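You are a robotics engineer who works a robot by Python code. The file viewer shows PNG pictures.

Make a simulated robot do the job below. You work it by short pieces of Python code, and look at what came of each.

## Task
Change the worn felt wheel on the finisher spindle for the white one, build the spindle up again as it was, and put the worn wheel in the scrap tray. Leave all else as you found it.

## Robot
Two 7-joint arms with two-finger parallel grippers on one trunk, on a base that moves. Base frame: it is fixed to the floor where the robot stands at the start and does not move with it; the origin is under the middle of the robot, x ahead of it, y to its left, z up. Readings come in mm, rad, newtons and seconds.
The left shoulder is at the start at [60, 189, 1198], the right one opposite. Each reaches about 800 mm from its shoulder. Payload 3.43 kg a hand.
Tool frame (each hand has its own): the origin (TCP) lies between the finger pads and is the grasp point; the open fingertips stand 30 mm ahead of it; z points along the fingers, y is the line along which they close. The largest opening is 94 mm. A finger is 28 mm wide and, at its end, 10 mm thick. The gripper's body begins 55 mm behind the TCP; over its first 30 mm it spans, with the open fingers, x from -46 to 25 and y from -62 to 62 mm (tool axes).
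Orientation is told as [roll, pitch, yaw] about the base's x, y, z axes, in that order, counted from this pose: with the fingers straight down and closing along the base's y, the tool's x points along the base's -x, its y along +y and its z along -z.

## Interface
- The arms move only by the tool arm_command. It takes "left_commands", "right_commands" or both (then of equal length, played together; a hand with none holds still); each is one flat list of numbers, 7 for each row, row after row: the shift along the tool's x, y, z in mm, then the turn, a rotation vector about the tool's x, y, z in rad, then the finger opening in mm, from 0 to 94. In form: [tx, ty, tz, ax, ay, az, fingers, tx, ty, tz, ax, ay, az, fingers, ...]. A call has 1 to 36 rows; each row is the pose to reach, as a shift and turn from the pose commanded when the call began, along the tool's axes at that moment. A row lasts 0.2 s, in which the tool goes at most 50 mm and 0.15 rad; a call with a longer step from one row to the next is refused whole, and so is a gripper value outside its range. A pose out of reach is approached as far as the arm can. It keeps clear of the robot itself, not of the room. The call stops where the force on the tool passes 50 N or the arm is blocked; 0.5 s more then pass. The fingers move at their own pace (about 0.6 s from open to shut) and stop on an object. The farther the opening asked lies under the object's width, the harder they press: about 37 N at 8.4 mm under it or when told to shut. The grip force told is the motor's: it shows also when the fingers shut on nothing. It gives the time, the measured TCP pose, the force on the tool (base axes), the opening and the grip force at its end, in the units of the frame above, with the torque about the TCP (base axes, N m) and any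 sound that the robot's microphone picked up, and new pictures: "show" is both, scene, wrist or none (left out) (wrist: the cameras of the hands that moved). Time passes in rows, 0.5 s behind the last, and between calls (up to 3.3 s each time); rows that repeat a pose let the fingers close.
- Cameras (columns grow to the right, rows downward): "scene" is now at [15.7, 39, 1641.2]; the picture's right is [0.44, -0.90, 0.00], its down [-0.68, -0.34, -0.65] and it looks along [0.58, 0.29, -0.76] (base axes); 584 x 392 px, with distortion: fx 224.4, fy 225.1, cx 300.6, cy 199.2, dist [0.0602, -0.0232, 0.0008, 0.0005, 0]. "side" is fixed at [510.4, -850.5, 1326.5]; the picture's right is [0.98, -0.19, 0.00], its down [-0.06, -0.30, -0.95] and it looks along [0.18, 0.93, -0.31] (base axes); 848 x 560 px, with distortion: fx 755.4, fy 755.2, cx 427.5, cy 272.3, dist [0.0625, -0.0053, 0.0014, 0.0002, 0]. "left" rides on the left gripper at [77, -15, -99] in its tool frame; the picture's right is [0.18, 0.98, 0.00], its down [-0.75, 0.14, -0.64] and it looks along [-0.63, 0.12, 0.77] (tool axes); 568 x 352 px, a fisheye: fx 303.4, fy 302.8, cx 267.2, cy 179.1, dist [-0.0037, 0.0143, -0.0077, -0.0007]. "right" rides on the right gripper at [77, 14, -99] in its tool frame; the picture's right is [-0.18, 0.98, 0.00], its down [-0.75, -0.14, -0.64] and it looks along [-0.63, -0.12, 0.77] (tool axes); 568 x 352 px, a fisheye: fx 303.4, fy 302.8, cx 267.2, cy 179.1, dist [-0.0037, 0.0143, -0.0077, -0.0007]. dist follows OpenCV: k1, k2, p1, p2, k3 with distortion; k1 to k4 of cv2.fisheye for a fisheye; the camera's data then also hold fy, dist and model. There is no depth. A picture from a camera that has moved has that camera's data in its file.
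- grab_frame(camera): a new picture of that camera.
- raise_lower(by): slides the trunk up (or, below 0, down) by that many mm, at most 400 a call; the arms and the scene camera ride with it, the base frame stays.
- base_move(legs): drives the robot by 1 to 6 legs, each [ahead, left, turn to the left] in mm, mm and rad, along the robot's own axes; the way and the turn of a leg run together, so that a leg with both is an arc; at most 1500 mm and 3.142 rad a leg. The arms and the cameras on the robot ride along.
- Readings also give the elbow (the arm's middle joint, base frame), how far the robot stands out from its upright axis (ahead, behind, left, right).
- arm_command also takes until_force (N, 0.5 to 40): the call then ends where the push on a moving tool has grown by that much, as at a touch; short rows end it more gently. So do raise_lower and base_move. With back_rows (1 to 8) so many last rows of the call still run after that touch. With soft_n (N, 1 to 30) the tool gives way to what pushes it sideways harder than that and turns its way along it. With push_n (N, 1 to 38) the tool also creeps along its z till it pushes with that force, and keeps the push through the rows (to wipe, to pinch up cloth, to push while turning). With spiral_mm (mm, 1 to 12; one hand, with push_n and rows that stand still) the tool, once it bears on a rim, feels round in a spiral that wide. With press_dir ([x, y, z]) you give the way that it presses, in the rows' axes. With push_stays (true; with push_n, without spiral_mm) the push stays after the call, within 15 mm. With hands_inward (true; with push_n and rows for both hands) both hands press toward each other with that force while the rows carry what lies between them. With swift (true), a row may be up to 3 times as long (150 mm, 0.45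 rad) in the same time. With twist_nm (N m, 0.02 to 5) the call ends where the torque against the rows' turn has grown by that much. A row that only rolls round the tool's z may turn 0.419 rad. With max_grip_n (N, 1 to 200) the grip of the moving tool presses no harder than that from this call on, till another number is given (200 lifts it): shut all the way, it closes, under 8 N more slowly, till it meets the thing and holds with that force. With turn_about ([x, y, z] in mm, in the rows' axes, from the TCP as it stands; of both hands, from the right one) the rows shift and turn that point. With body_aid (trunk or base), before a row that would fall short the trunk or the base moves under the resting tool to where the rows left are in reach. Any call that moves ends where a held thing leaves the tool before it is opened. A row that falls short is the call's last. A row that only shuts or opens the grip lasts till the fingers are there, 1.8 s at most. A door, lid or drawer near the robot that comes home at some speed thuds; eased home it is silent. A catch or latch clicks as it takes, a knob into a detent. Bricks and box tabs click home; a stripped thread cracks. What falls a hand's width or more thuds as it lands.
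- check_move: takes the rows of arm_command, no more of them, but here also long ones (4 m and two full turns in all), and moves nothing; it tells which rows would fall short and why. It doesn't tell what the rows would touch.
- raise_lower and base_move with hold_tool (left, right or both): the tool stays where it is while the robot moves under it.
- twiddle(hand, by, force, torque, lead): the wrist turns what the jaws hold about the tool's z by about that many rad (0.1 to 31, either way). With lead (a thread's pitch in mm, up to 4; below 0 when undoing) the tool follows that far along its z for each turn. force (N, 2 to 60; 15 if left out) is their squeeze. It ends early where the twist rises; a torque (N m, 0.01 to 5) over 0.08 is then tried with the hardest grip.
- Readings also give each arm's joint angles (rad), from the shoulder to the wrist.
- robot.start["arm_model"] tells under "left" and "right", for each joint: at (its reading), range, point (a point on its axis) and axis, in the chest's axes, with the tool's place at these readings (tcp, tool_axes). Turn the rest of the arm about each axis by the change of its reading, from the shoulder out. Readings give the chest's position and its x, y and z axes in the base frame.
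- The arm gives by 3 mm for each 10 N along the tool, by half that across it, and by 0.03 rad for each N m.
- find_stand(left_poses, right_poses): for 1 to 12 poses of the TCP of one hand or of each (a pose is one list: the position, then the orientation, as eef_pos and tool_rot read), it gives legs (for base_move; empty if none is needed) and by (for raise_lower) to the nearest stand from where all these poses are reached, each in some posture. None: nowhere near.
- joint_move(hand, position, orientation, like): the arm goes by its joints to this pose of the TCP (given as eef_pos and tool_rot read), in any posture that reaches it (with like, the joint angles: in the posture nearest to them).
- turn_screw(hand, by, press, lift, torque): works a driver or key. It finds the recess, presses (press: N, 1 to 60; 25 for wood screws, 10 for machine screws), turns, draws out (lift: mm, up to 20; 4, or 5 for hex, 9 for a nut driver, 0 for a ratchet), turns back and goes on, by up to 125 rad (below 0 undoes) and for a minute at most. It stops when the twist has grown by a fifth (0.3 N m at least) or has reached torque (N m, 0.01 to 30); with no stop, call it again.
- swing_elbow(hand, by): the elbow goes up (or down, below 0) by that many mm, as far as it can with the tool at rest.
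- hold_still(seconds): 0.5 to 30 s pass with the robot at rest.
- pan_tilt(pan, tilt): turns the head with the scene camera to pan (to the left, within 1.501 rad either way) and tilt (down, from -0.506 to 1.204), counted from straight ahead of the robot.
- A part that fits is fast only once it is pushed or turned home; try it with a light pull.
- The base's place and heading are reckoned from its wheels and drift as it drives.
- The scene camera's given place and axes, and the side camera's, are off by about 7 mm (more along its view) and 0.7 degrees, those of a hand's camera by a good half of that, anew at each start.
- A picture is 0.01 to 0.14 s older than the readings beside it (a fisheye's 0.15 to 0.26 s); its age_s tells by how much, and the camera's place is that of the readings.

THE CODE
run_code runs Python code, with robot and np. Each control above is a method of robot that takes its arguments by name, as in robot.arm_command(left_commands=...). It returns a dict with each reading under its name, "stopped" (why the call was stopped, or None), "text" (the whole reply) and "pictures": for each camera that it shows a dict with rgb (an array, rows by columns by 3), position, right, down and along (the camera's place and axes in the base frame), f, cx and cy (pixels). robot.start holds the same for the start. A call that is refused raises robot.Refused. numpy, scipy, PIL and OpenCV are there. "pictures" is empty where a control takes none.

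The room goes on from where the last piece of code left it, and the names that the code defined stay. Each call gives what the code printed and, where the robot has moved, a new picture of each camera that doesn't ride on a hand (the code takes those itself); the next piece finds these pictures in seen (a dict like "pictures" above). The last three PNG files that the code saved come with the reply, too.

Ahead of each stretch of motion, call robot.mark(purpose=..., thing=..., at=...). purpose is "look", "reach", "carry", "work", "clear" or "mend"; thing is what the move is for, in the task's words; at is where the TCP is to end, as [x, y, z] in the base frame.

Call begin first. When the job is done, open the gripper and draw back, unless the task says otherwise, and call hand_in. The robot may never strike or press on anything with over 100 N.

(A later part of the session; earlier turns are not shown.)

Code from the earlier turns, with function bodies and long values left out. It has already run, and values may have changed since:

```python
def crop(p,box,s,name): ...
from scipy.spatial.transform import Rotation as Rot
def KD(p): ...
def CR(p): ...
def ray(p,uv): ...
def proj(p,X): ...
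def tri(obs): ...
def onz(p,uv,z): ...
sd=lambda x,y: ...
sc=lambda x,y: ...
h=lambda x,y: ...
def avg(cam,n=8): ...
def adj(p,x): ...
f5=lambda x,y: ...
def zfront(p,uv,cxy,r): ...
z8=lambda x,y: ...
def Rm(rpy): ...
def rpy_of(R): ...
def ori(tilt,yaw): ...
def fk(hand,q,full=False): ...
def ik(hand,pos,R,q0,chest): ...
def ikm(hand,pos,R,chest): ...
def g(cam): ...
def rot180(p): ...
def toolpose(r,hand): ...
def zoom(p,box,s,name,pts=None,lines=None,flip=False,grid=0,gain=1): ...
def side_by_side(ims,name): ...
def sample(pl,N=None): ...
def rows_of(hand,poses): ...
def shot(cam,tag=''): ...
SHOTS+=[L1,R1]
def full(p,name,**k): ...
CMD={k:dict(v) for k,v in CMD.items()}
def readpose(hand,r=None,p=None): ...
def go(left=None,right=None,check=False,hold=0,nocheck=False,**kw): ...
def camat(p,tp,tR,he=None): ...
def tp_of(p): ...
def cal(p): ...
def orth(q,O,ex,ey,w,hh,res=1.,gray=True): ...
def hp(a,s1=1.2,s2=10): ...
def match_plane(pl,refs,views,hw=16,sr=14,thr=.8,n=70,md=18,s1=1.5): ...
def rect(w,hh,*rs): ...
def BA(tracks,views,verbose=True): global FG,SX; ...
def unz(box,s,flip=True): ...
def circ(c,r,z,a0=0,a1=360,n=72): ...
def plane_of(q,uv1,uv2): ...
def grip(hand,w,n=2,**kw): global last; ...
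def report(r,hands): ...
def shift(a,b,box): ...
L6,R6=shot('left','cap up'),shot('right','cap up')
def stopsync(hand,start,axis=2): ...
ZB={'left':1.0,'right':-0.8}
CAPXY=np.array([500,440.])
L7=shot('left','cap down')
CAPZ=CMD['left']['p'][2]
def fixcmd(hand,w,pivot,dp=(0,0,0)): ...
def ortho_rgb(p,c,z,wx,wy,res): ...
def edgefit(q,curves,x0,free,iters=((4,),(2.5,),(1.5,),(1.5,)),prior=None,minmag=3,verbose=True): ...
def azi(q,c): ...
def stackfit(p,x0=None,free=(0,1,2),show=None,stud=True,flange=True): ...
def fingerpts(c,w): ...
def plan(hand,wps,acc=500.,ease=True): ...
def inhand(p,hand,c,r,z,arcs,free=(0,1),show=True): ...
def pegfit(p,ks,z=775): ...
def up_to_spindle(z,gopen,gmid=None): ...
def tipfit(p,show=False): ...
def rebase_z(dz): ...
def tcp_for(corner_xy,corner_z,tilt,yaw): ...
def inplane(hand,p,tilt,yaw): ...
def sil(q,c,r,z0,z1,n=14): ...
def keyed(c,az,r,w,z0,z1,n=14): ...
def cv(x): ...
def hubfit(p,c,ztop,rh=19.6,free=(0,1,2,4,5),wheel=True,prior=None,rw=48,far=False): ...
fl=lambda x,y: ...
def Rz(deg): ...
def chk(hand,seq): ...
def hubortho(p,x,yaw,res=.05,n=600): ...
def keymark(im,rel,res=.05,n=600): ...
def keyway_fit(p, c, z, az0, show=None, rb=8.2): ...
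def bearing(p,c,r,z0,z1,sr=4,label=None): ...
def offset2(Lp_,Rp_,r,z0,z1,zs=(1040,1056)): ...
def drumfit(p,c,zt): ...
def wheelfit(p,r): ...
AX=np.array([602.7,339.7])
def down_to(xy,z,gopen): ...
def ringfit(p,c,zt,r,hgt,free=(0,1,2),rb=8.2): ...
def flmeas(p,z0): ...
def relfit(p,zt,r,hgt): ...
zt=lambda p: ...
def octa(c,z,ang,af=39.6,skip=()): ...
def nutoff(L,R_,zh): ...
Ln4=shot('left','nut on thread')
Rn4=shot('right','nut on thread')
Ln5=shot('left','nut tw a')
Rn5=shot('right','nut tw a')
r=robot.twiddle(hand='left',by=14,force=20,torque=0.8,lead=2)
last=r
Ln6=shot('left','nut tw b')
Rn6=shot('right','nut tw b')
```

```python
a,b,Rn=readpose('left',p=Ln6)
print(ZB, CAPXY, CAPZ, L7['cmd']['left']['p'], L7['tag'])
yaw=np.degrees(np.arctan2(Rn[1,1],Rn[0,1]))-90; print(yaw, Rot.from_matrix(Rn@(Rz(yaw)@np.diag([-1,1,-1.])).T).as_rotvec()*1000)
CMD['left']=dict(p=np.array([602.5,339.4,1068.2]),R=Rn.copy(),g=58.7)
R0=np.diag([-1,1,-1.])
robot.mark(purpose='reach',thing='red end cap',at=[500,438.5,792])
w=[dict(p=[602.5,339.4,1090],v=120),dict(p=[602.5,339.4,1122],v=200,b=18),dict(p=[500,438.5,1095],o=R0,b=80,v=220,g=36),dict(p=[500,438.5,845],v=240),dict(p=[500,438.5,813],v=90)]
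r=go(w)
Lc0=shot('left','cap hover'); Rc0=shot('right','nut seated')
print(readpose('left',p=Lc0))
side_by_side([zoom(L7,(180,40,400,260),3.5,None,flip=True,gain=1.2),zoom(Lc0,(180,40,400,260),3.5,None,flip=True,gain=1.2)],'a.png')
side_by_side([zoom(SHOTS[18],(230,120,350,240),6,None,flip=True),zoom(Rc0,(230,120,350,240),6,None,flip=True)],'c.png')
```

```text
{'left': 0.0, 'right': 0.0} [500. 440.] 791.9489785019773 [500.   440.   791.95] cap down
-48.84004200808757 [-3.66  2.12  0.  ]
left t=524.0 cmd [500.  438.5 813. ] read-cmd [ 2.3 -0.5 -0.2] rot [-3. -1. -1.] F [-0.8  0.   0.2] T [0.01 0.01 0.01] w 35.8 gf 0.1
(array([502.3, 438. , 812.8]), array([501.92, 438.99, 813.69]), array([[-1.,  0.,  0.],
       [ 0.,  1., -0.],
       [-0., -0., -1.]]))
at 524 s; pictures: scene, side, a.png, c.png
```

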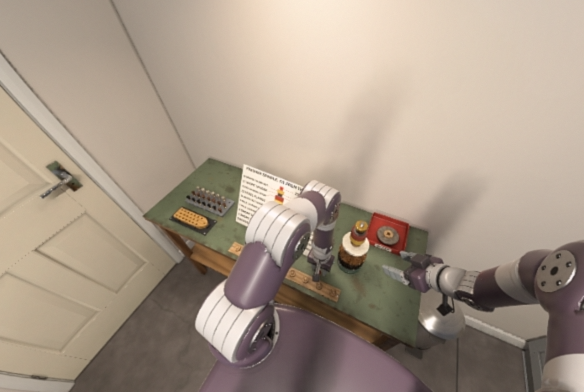

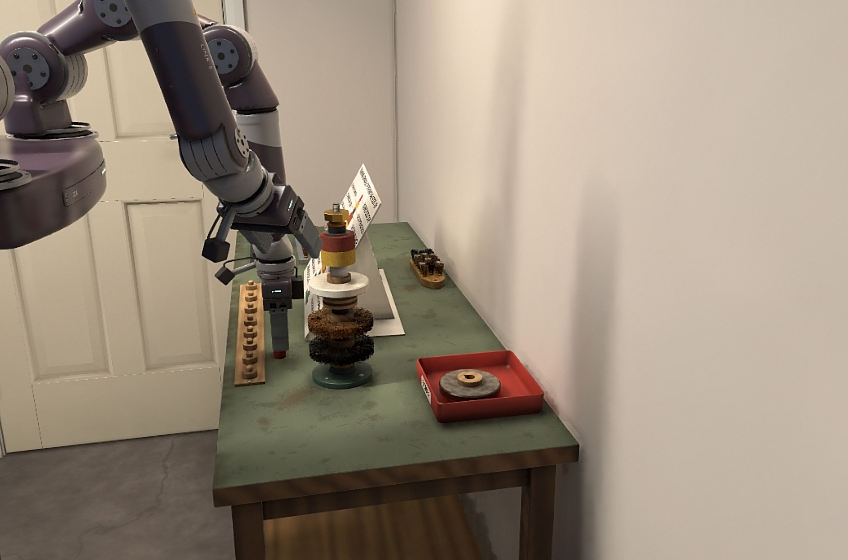

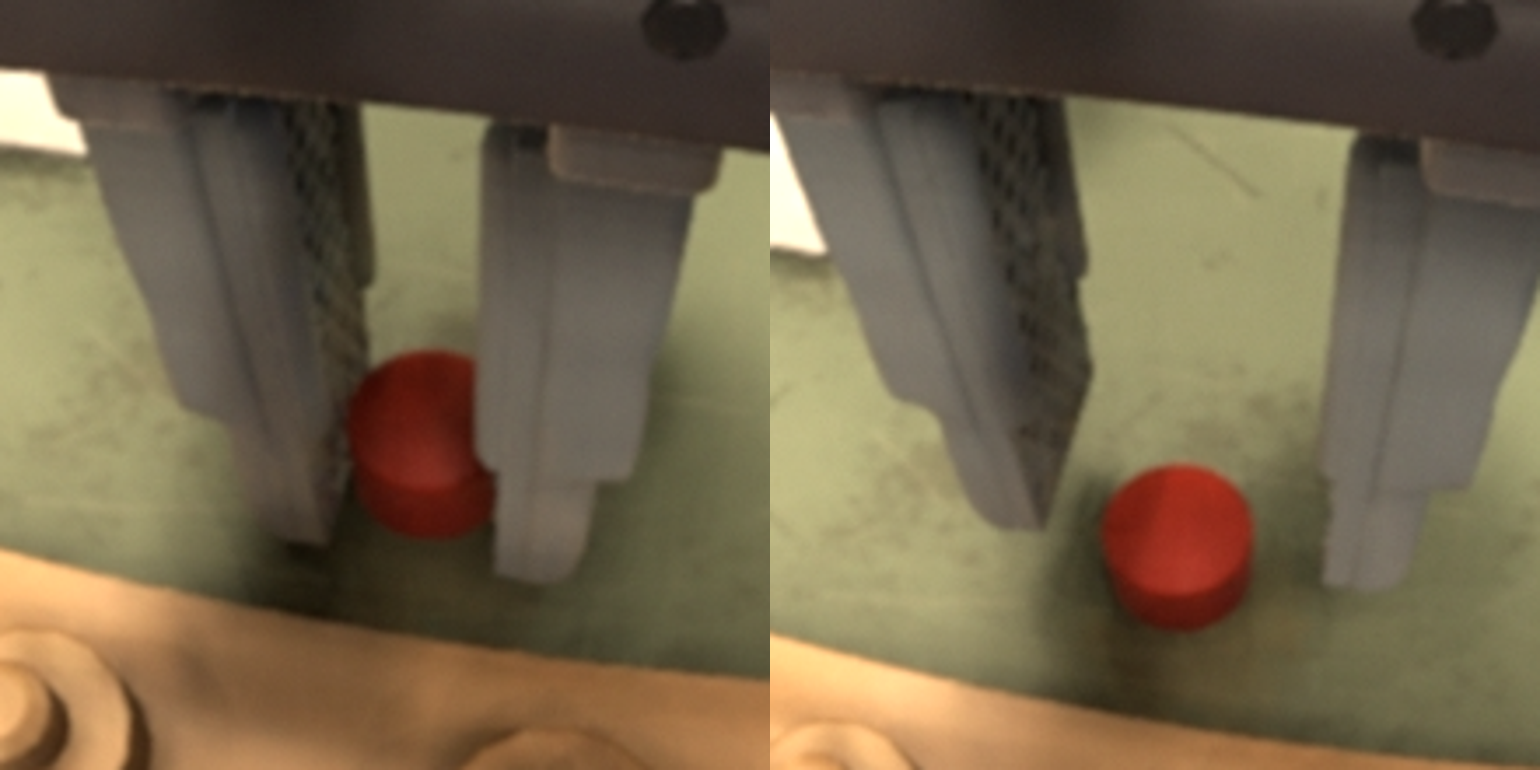

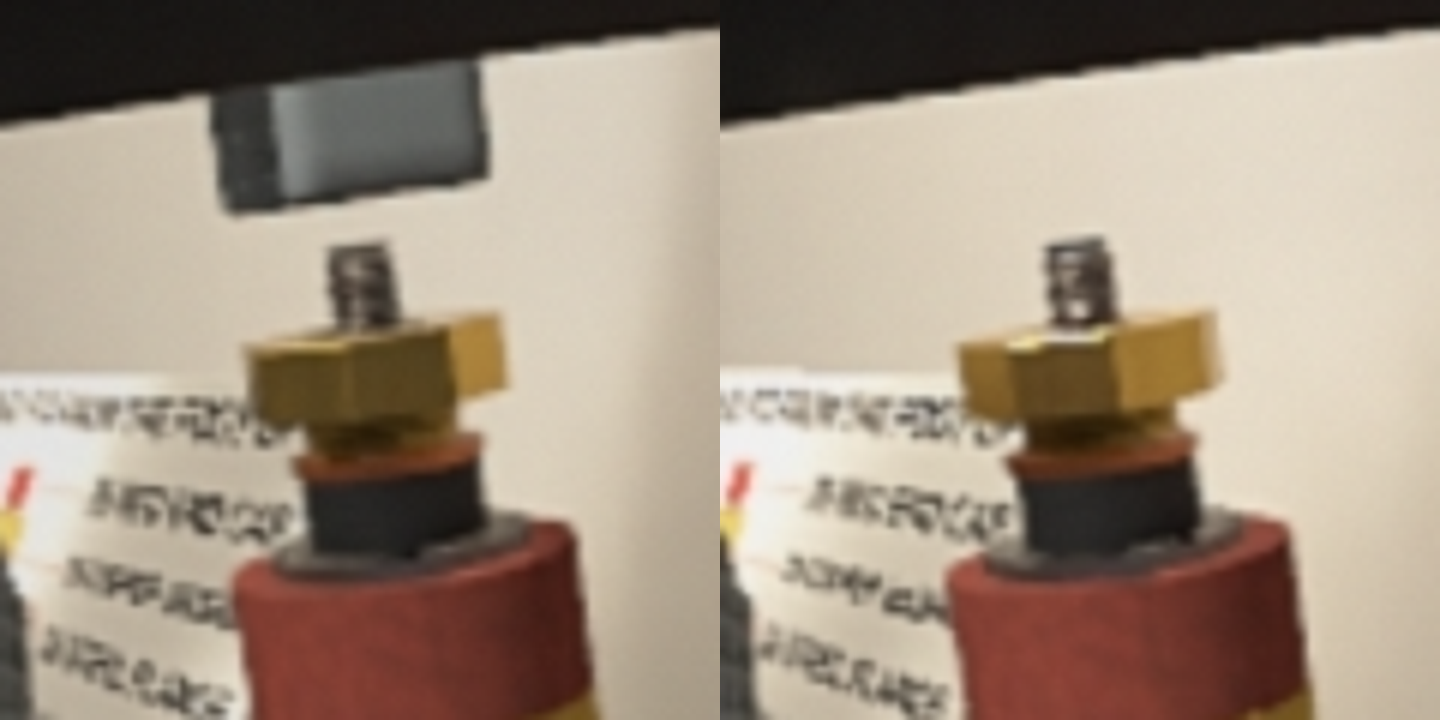

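```python
ims=[];res=[]
for p,c,(a0,a1) in ((L7,[500.5,440],(150,250)),(Lc0,[498,441],(100,260))):
    t,tc,R=readpose('left',r=p['r'],p=p); print('tcp',t,tc,tp_of(p)[0])
    q=cal(p); a=azi(q,c)
    x,ln=edgefit(q,lambda x:[circ(x[:2],x[3],x[2],a+160,a+230,20),circ(x[:2],x[3],x[2],a+130,a+160,10),circ(x[:2],x[3],x[2]-17,a-50,a+50,26)]+([circ(x[:2],x[3],x[2],a+95,a+130,10),circ(x[:2],x[3],x[2],a+230,a+265,10)] if p is Lc0 else []),[*c,778.0,11],(0,1,3),iters=((7,),(3,),(2,),(1.5,)))
    res.append(x[:3]-q['position'])
    ims.append(zoom(p,(230,60,350,180),6,None,flip=True,gain=1.3,lines=ln))
side_by_side(ims,'b.png'); print(res, CMD['left']['p']+res[1]-res[0])
for s in SHOTS[8:16]: print(s['tag'],s['cam'],s['cmd']['left']['p'],s['r']['left_eef_pos'],s['r']['left_gripper_width'],s['r']['left_contact_force'])
```

```text
tcp [498.2 441.7 791.4] [498.   442.54 790.5 ] [500.   440.   791.95]
  fit [498.42 439.32 778.     9.43] n 52 / 56 mad 0.19
tcp [502.3 438.  812.8] [501.92 438.99 813.69] [500.  438.5 813. ]
  fit [497.   441.63 778.     6.87] n 64 / 76 mad 0.66
[array([  70.02,   17.96, -110.07]), array([  67.73,   21.42, -131.6 ])] [497.71 441.97 791.47]
cap open left [ 602.9  339.6 1084.5] [603.2, 338.4, 1082.1] 33.9 [0.4, 0.0, 0.5]
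cap grip left [ 602.9  339.6 1084.5] [603.0, 338.6, 1082.5] 21.0 [0.2, 1.2, -0.1]
cap grip right [ 602.9  339.6 1084.5] [603.0, 338.6, 1082.5] 21.0 [0.2, 1.2, -0.1]
cap grip left [ 602.9  339.6 1084.5] [603.0, 338.6, 1082.5] 21.0 [0.2, 1.2, -0.1]
cap grip right [ 602.9  339.6 1084.5] [603.0, 338.6, 1082.5] 21.0 [0.2, 1.2, -0.1]
cap up left [ 602.9  339.6 1112. ] [601.8, 340.3, 1112.8] 21.0 [0.4, 1.1, -0.5]
cap up right [ 602.9  339.6 1112. ] [601.8, 340.3, 1112.8] 21.0 [0.4, 1.1, -0.5]
cap down left [500.   440.   791.95] [498.2, 441.7, 791.4] 21.0 [-0.5, 0.1, -0.1]
at 524 s; pictures: b.png
```

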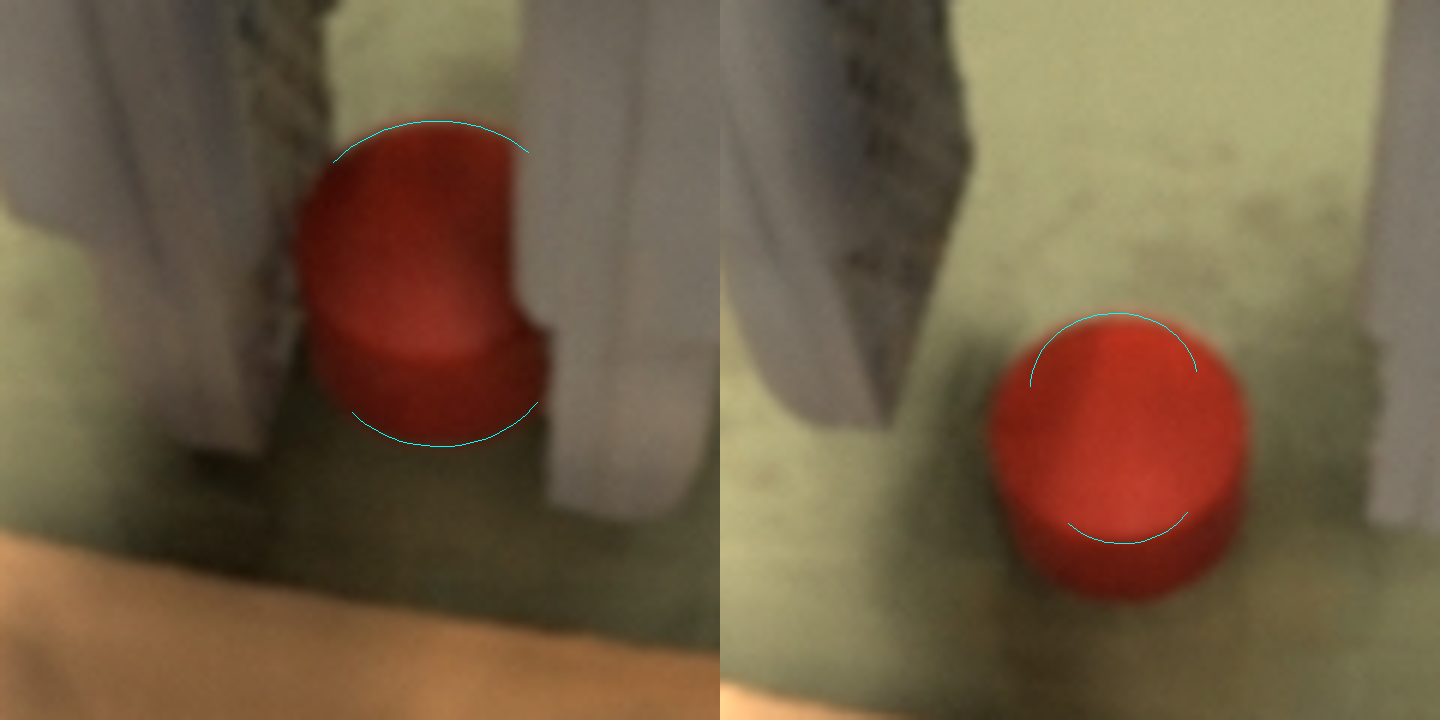

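```python
def redimg(p):
    a=p['rgb'].astype(float); v=(a[...,0]-a[...,1])/(a[...,0]+a[...,1]+10); v=np.clip(v*400,0,255).astype(np.uint8)
    return dict(p,rgb=np.dstack([v]*3))
ims=[];res=[]
for p,c in ((Lc0,[496,441]),(L7,[500.5,440])):
    q=cal(redimg(p)); a=azi(q,c); fullv=p is Lc0
    def mod(x):
        L=[circ(x[:2],x[3],x[2],a+130,a+230,30),circ(x[:2],x[3],760.5,a-50,a+50,26)]
        if fullv: L+=[circ(x[:2],x[3],x[2],a+90,a+130,10),circ(x[:2],x[3],x[2],a+230,a+270,10)]
        return L
    x,ln=edgefit(q,mod,[*c,775.0,11] if fullv else [*c,*x[2:]],(0,1,2,3) if fullv else (0,1),iters=((7,),(3,),(2,),(1.5,)))
    res.append(x[:3]-q['position'])
    ims.append(zoom(p,(230,60,350,180),6,None,flip=True,gain=1.3,lines=ln))
side_by_side(ims,'b.png'); print(res, CMD['left']['p']+res[0]-res[1])
```

```text
fit [495.87 441.4  771.85  10.98] n 76 / 76 mad 0.12
  fit [500.59 439.94 771.85  10.98] n 52 / 56 mad 0.43
[array([  66.6 ,   21.19, -137.75]), array([  72.19,   18.57, -116.22])] [494.41 441.12 791.47]
at 524 s; pictures: b.png
```

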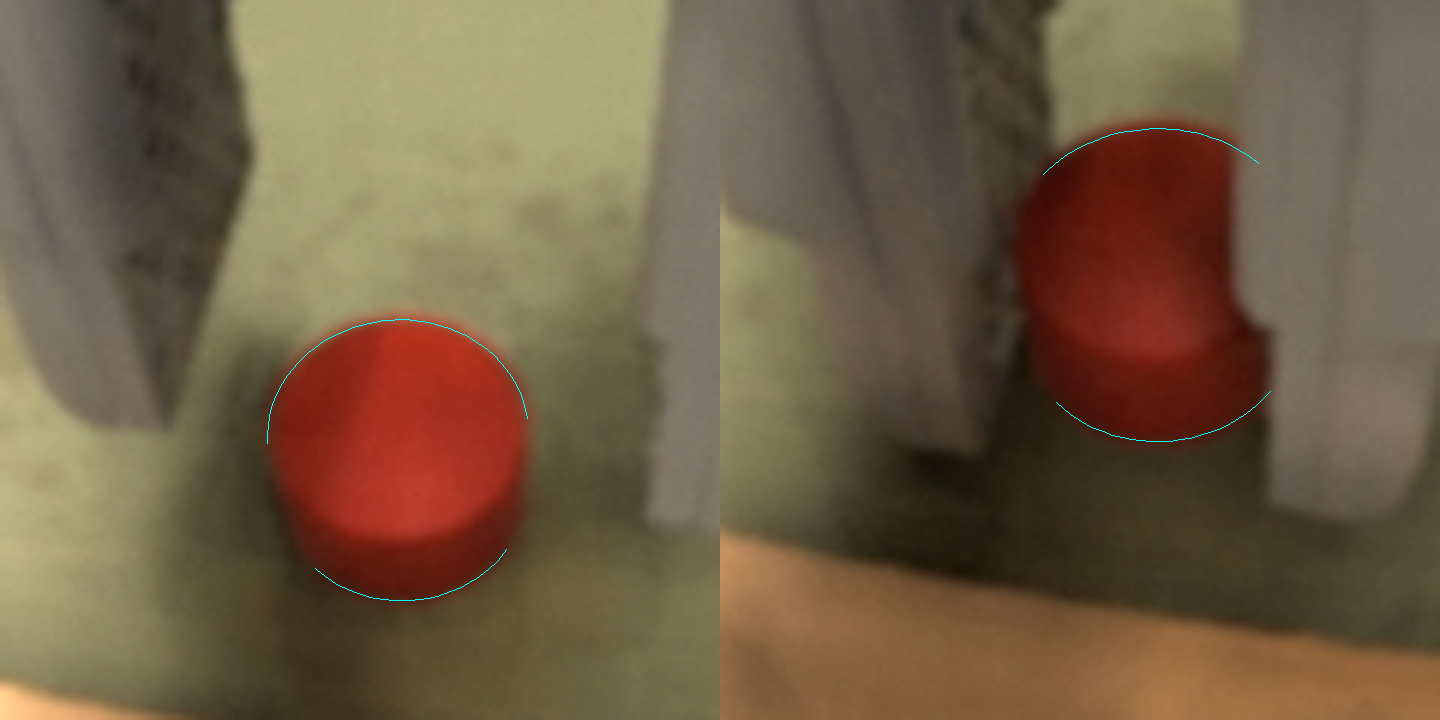

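```python
r=go([dict(p=[495.6,441.0,806],v=40),dict(p=[495.6,441.0,792.6],v=35)])
Lc1=shot('left','cap pregrip')
assert abs(last['left_contact_force'][2])<3
grip('left',8)
Lc2=shot('left','cap gripped')
assert 19<last['left_gripper_width']<23
robot.mark(purpose='carry',thing='red end cap',at=[601.5,339.4,1083])
xy=CMD['left']['p'][:2].copy()
r=go([dict(p=[*xy,812],v=80),dict(p=[*xy,1122],b=80,v=240),dict(p=[601.0,339.6,1130],b=22,v=240),dict(p=[601.0,339.6,1101],v=60)])
Lc3=shot('left','cap over stud'); Rc3=shot('right','cap over stud')
print(readpose('left',p=Lc3)[:2])
side_by_side([zoom(L6,(180,40,400,260),3.5,None,flip=True,gain=1.2),zoom(Lc3,(180,40,400,260),3.5,None,flip=True,gain=1.2)],'a.png')
side_by_side([zoom(SHOTS[14],(230,120,350,240),6,None,flip=True),zoom(Rc3,(230,120,350,240),6,None,flip=True)],'c.png')
```

```text
left t=525.2 cmd [495.6 441.  792.6] read-cmd [0.8 0.  0.7] rot [-3. -3. -1.] F [0.  0.3 0.3] T [-0.01 -0.02  0.  ] w 35.8 gf 0.0
left t=526.0 cmd [495.6 441.  792.6] read-cmd [ 0.8 -0.4  0.3] rot [-3. -1. -1.] F [0.2 0.8 1.1] T [ 0.02 -0.03  0.02] w 20.9 gf 37.1
left t=529.6 cmd [ 601.   339.6 1101. ] read-cmd [0.9 0.6 0.7] rot [-3. -1. -1.] F [ 0.  -0.7 -0.5] T [-0.01  0.01  0.01] w 20.9 gf 37.4
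(array([ 601.9,  340.2, 1101.7]), array([ 600.59,  341.58, 1101.73]))
at 530 s; pictures: scene, side, a.png, c.png
```

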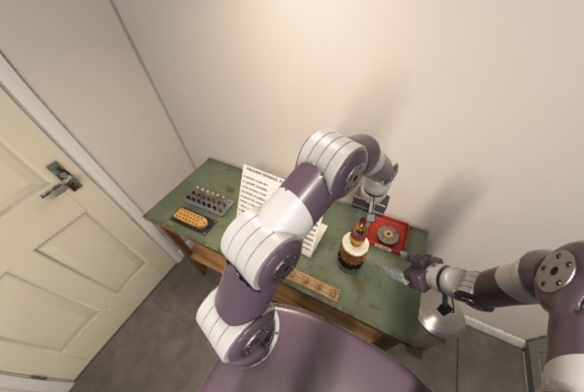

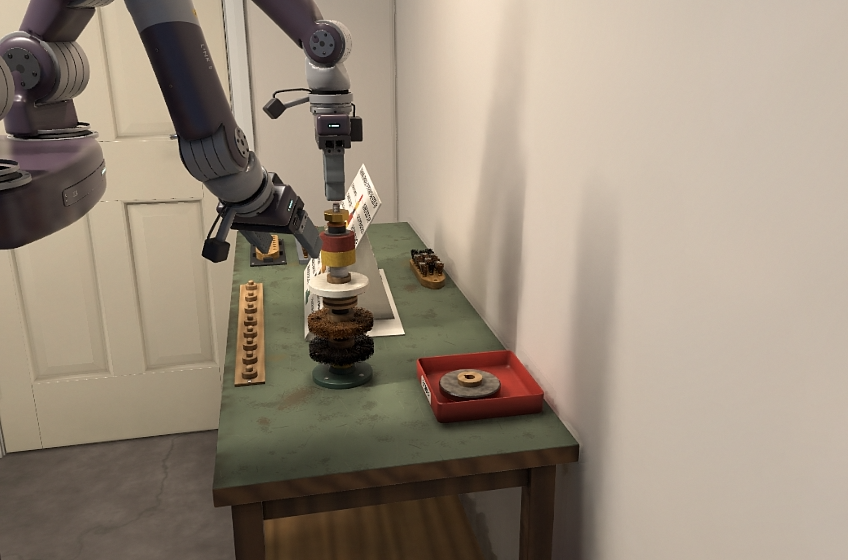

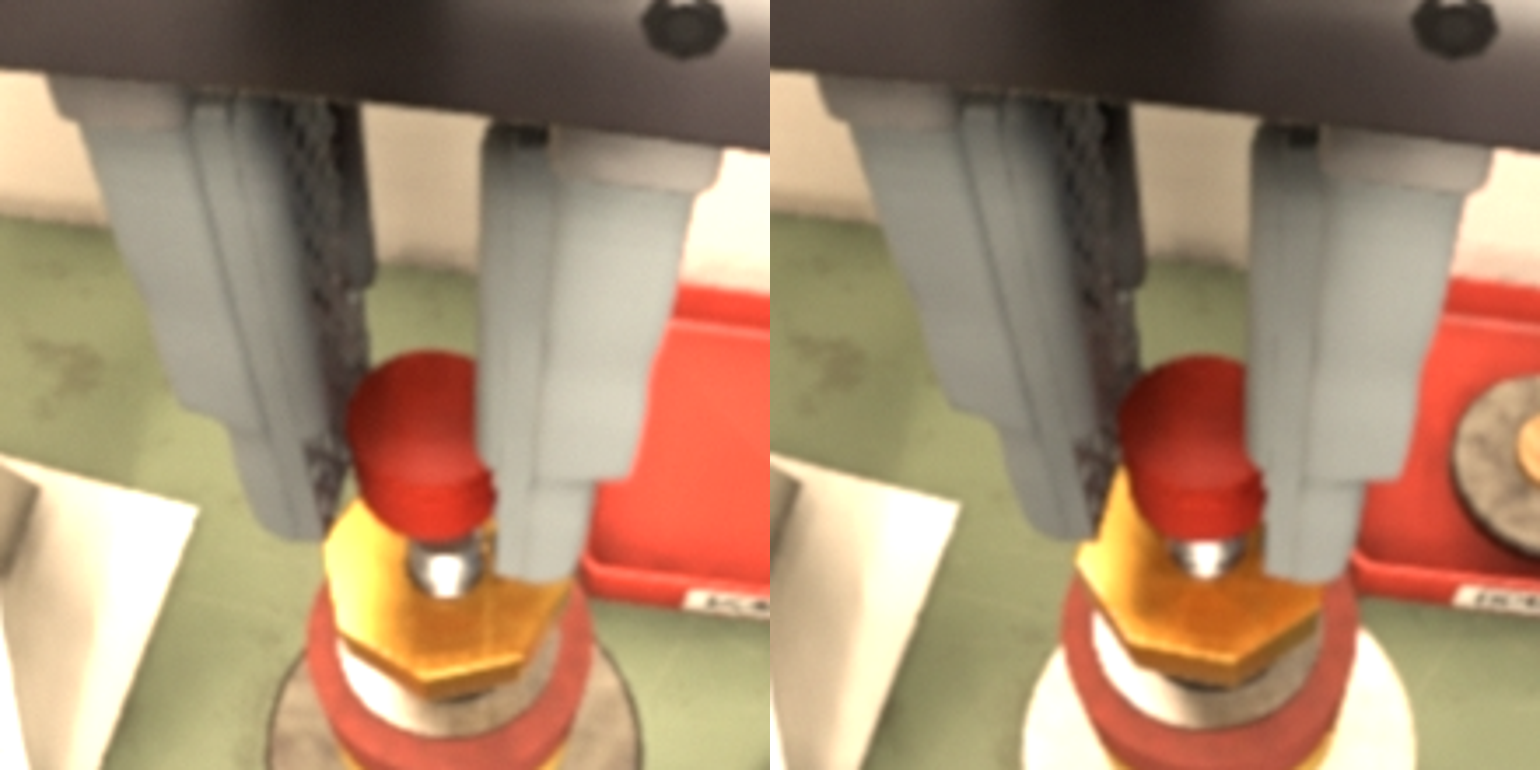

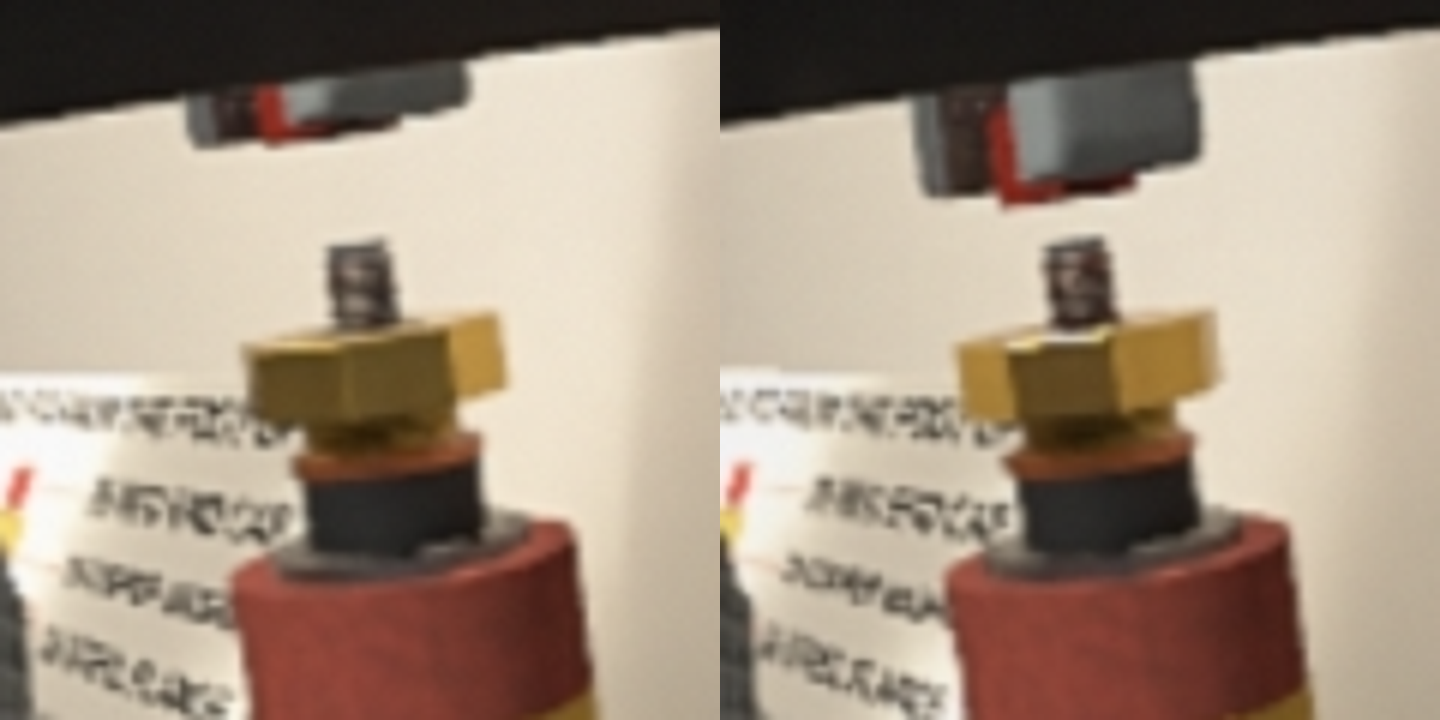

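```python
def capoff(L,R_,zb):
    s,nn,l1=bearing(R_,AX,5.3,1052,1061,sr=4,label='stud R')
    t,_,l2=bearing(R_,AX+s*nn,11,zb+.3,zb+2.2,sr=3,label='cap R')
    zoom(R_,(250,150,330,230),10,'c.png',flip=True,gain=1.0,lines=l1+l2)
    q=cal(redimg(L)); a=azi(q,AX); tp,tR=tp_of(L)
    x,ln=edgefit(q,lambda x:[circ(x[:2],11,x[2],a+140,a+250,30),circ(x[:2],11,x[2]-14,a-70,a+50,26)],[*tp[:2],tp[2]-18],(0,1,2),iters=((6,),(3,),(2,),(1.5,)))
    q=cal(L)
    y,l3=edgefit(q,lambda x:[circ(x[:2],21,1016.5,a-70,a-30,14),circ(x[:2],21,1016.5,a+30,a+70,14),circ(x[:2],27.45,1014-23.5,a-45,a+45,20)],[*AX],(0,1),iters=((4,),(3,),(2,),(1.5,)))
    s2,n2,l4=bearing(L,AX,27.45,994,1010,label='drum L')
    lat=(x[:2]-AX)@n2-((y-AX)@n2+s2)/2
    zoom(L,(220,20,360,190),6,'b.png',flip=True,lines=l3+l4+ln)
    o=np.linalg.solve([nn,n2],[t,lat]); print('lat',lat,'offset',o); return o
o=capoff(SHOTS[13],SHOTS[14],1081.5)
o=capoff(Lc3,Rc3,1070.3)
```

```text
stud R offset -0.4 along [-0.84  0.54] r 5.01
cap R offset 1.43 along [-0.84  0.54] r 10.95
  fit [ 606.66  340.13 1089.76] n 55 / 56 mad 0.28
  fit [604.67 338.37] n 48 / 48 mad 0.19
drum L offset -1.96 along [-0.25  0.97] r 27.15
lat 1.2885744890496675 offset [-1.02  1.07]
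stud R offset -0.22 along [-0.84  0.54] r 4.99
cap R offset -0.17 along [-0.84  0.54] r 10.62
  fit [ 605.    340.1  1077.35] n 54 / 56 mad 0.27
  fit [601.27 339.83] n 47 / 48 mad 0.22
drum L offset 0.25 along [-0.25  0.97] r 27.87
lat -0.5439346915630752 offset [-0.19 -0.61]
at 530 s; pictures: c.png, b.png
```

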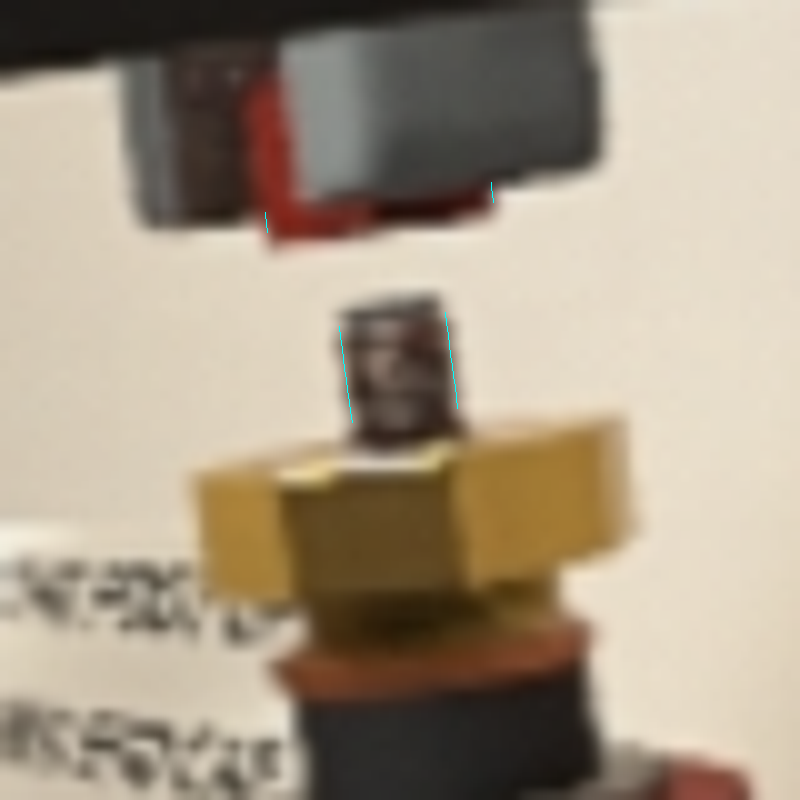

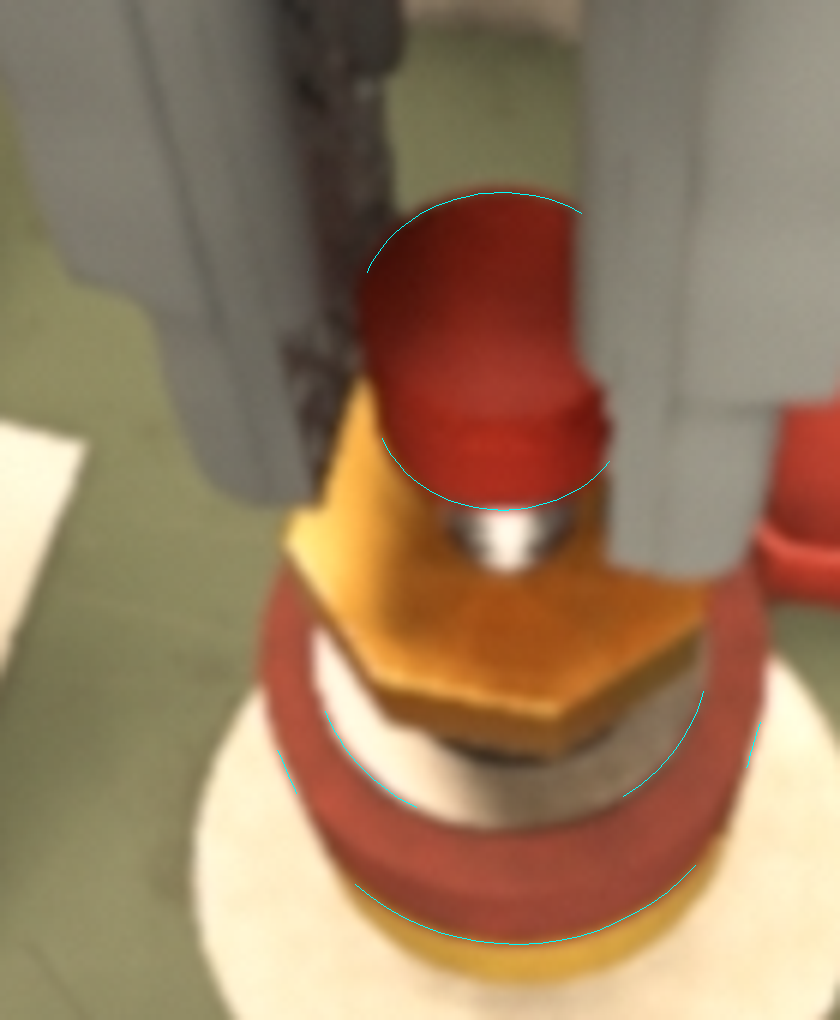

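```python
r=go([dict(p=[601.1,339.8,1096],v=12),dict(p=[601.1,339.8,1082],v=8)],until_force=6)
print(r['stopped']); print([l for l in r['text'].split('\n') if not l.startswith(('right_','left_','trunk','robot x','stands','chest','head'))])
if r['stopped']: stopsync('left',None)
Lc4=shot('left','cap on'); Rc4=shot('right','cap on')
side_by_side([zoom(SHOTS[11],(180,40,400,260),3.5,None,flip=True,gain=1.2),zoom(Lc4,(180,40,400,260),3.5,None,flip=True,gain=1.2)],'a.png')
side_by_side([zoom(SHOTS[12],(230,120,350,240),6,None,flip=True),zoom(Rc4,(230,120,350,240),6,None,flip=True)],'c.png')
```

```text
left t=532.6 cmd [ 601.1  339.8 1082. ] read-cmd [-1.  -0.5  3. ] rot [-3. -1. -1.] F [ 0.3 -0.2  0.6] T [-0.04 -0.01 -0.04] w 20.9 gf 36.7
  STOP: stopped in row 12 (left hand): the force on the tool changed by as much as was asked; the commanded pose now lies on the row's line, as far along as the tool got | stopped in row 12 (left hand): the force on the tool changed by as much as was asked; the commanded pose now lies on the row's line, as far along as the tool got
stopped in row 12 (left hand): the force on the tool changed by as much as was asked; the commanded pose now lies on the row's line, as far along as the tool got
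['clock: 532.6', "left joints allow a turn about the tool's z of: [3.316, -2.618]", "stopped in row 12 (left hand): the force on the tool changed by as much as was asked; the commanded pose now lies on the row's line, as far along as the tool got"]
  synced [ 601.1   339.8  1085.26] [ 600.1  339.3 1085. ] [ 600.7   340.73 1085.53]
at 533 s; pictures: scene, side, a.png, c.png
```

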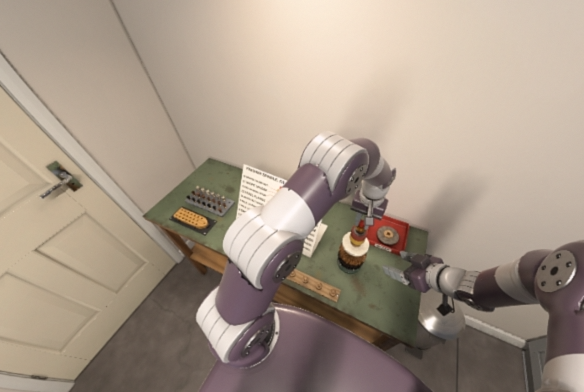

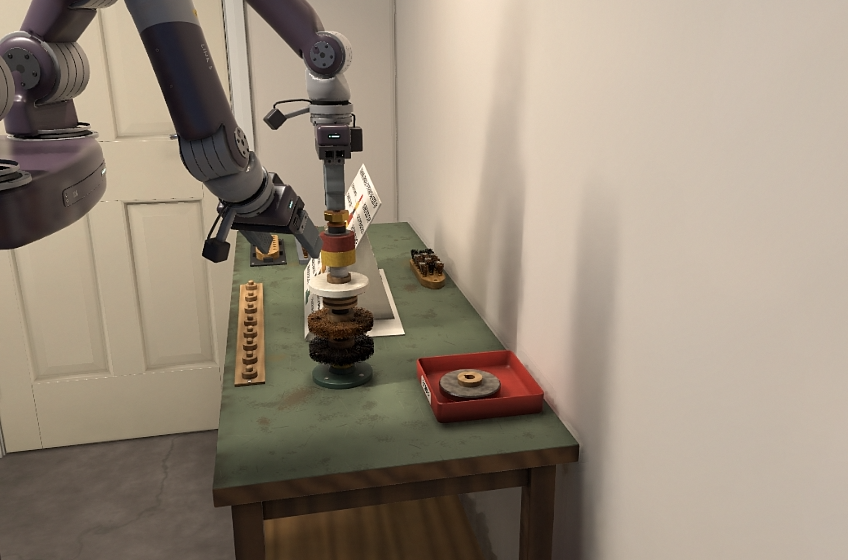

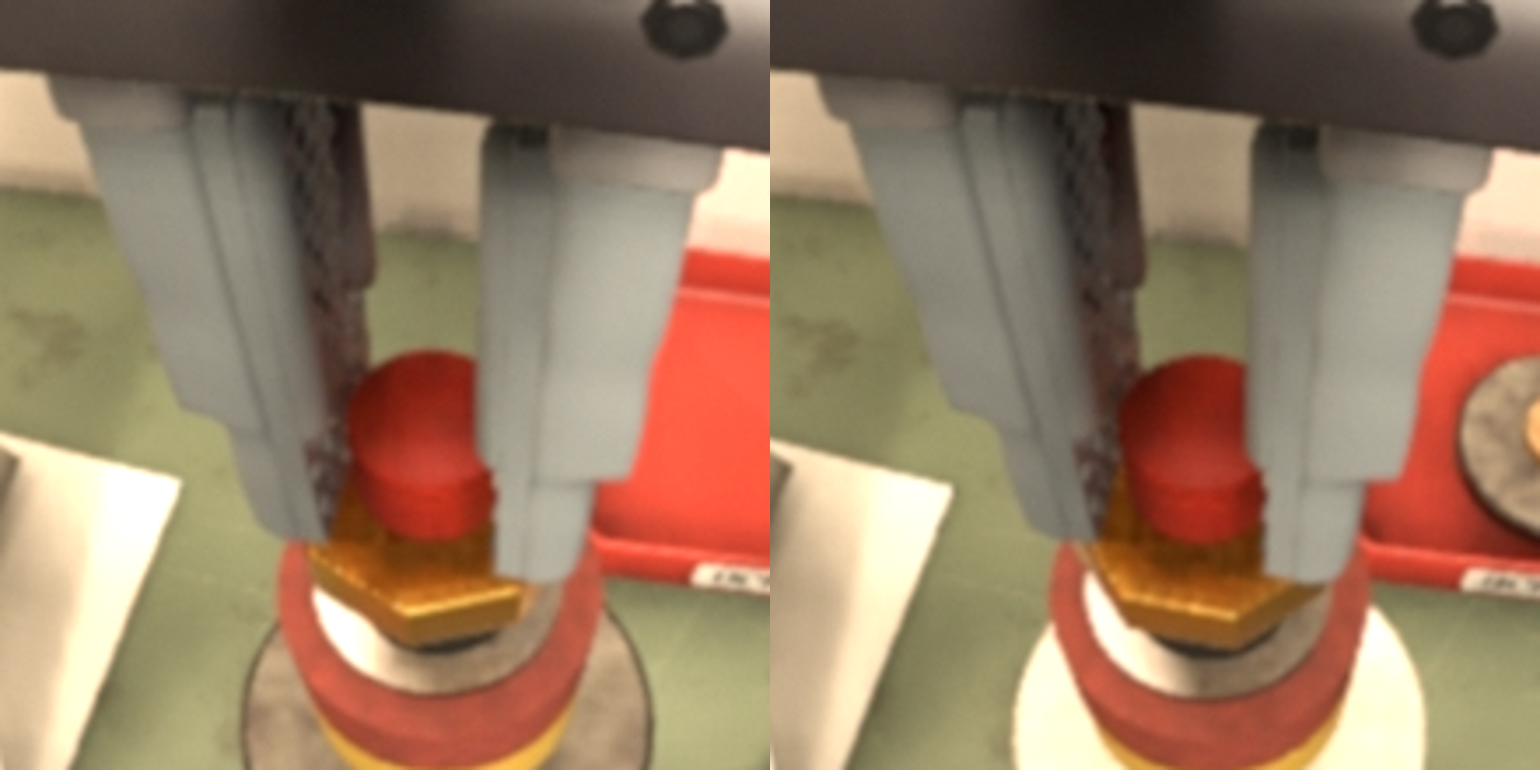

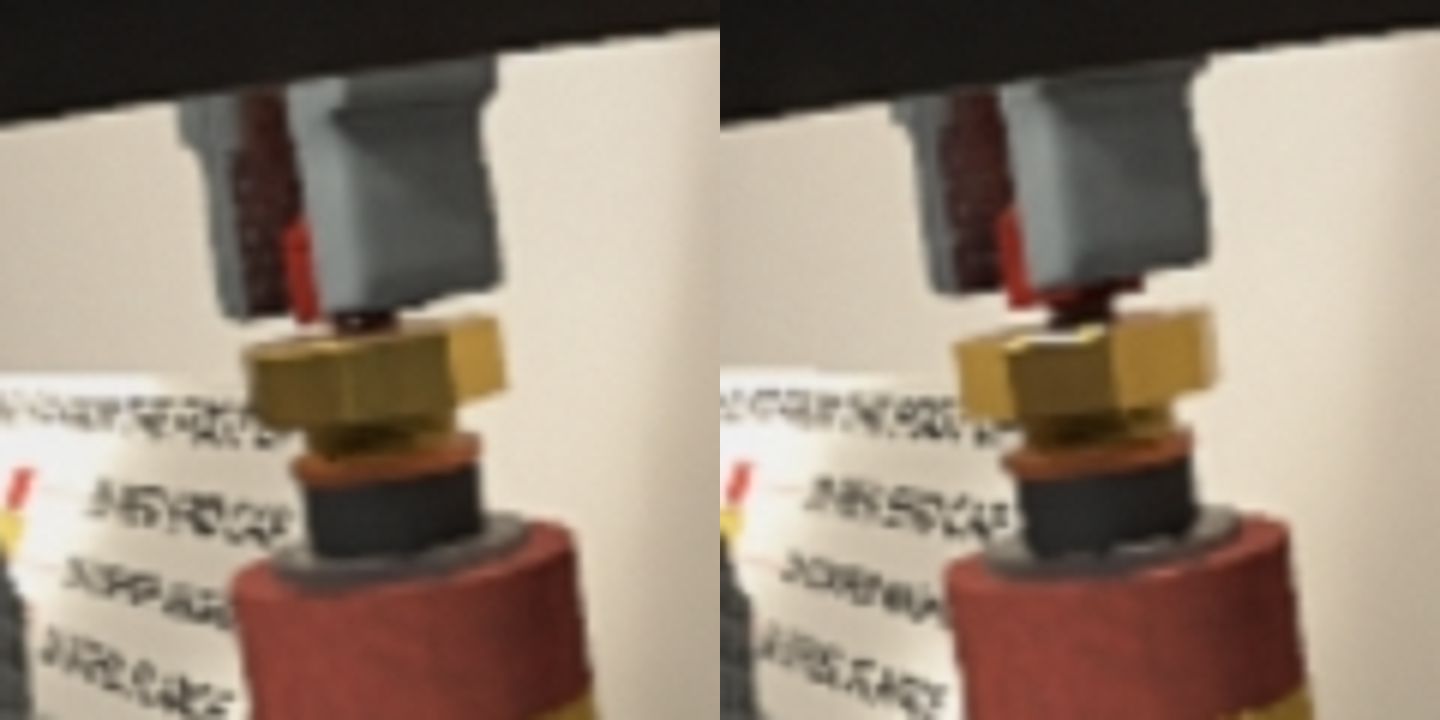

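```python
robot.mark(purpose='work',thing='red end cap',at=[601.1,339.8,1082.5])
r=go([dict(p=[601.1,339.8,1075.5],v=7)],until_force=20)
print(r['stopped']); print([l for l in r['text'].split('\n') if not l.startswith(('right_','trunk','robot x','stands','chest','head'))])
if r['stopped']: stopsync('left',None)
Lc5=shot('left','cap pressed'); Rc5=shot('right','cap pressed')
side_by_side([zoom(SHOTS[11],(180,40,400,260),3.5,None,flip=True,gain=1.2),zoom(Lc5,(180,40,400,260),3.5,None,flip=True,gain=1.2)],'a.png')
side_by_side([zoom(SHOTS[12],(230,120,350,240),6,None,flip=True),zoom(Rc5,(230,120,350,240),6,None,flip=True)],'c.png')
```

```text
left t=534.9 cmd [ 601.1  339.8 1075.5] read-cmd [-0.4  0.1 10.4] rot [-3.  0. -3.] F [-0.8 -1.6  2.9] T [-0.04  0.05 -0.07] w 20.9 gf 37.1
  STOP: stopped in row 8 (left hand): the force on the tool changed by as much as was asked; the commanded pose now lies on the row's line, as far along as the tool got | heard: snap / stopped in row 8 (left hand): the force on the tool changed by as much as was asked; the commanded pose now lies on the row's line, as far along as the tool got
stopped in row 8 (left hand): the force on the tool changed by as much as was asked; the commanded pose now lies on the row's line, as far along as the tool got
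['clock: 534.9', 'left_eef_pos: [600.7, 339.9, 1085.9]', 'left_tool_rot: [-0.003, 0.0, -0.003]', 'left_contact_force: [-0.8, -1.6, 2.9]', 'left_wrist_torque: [-0.04, 0.05, -0.07]', 'left_gripper_width: 20.9', 'left_gripper_force: 37.1', 'left_joint angles: [-0.314, 0.567, 0.435, 1.349, 0.003, 0.785, 0.309]', 'left_elbow: [397.2, 409.6, 1457.9]', "left joints allow a turn about the tool's z of: [3.316, -2.618]", 'heard: snap', "stopped in row 8 (left hand): the force on the tool changed by as much as was asked; the commanded pose now lies on the row's line, as far along as the tool got"]
  synced [ 601.1   339.8  1085.15] [ 600.7  339.9 1085.9] [ 602.97  340.86 1084.4 ]
at 535 s; pictures: scene, side, a.png, c.png
```

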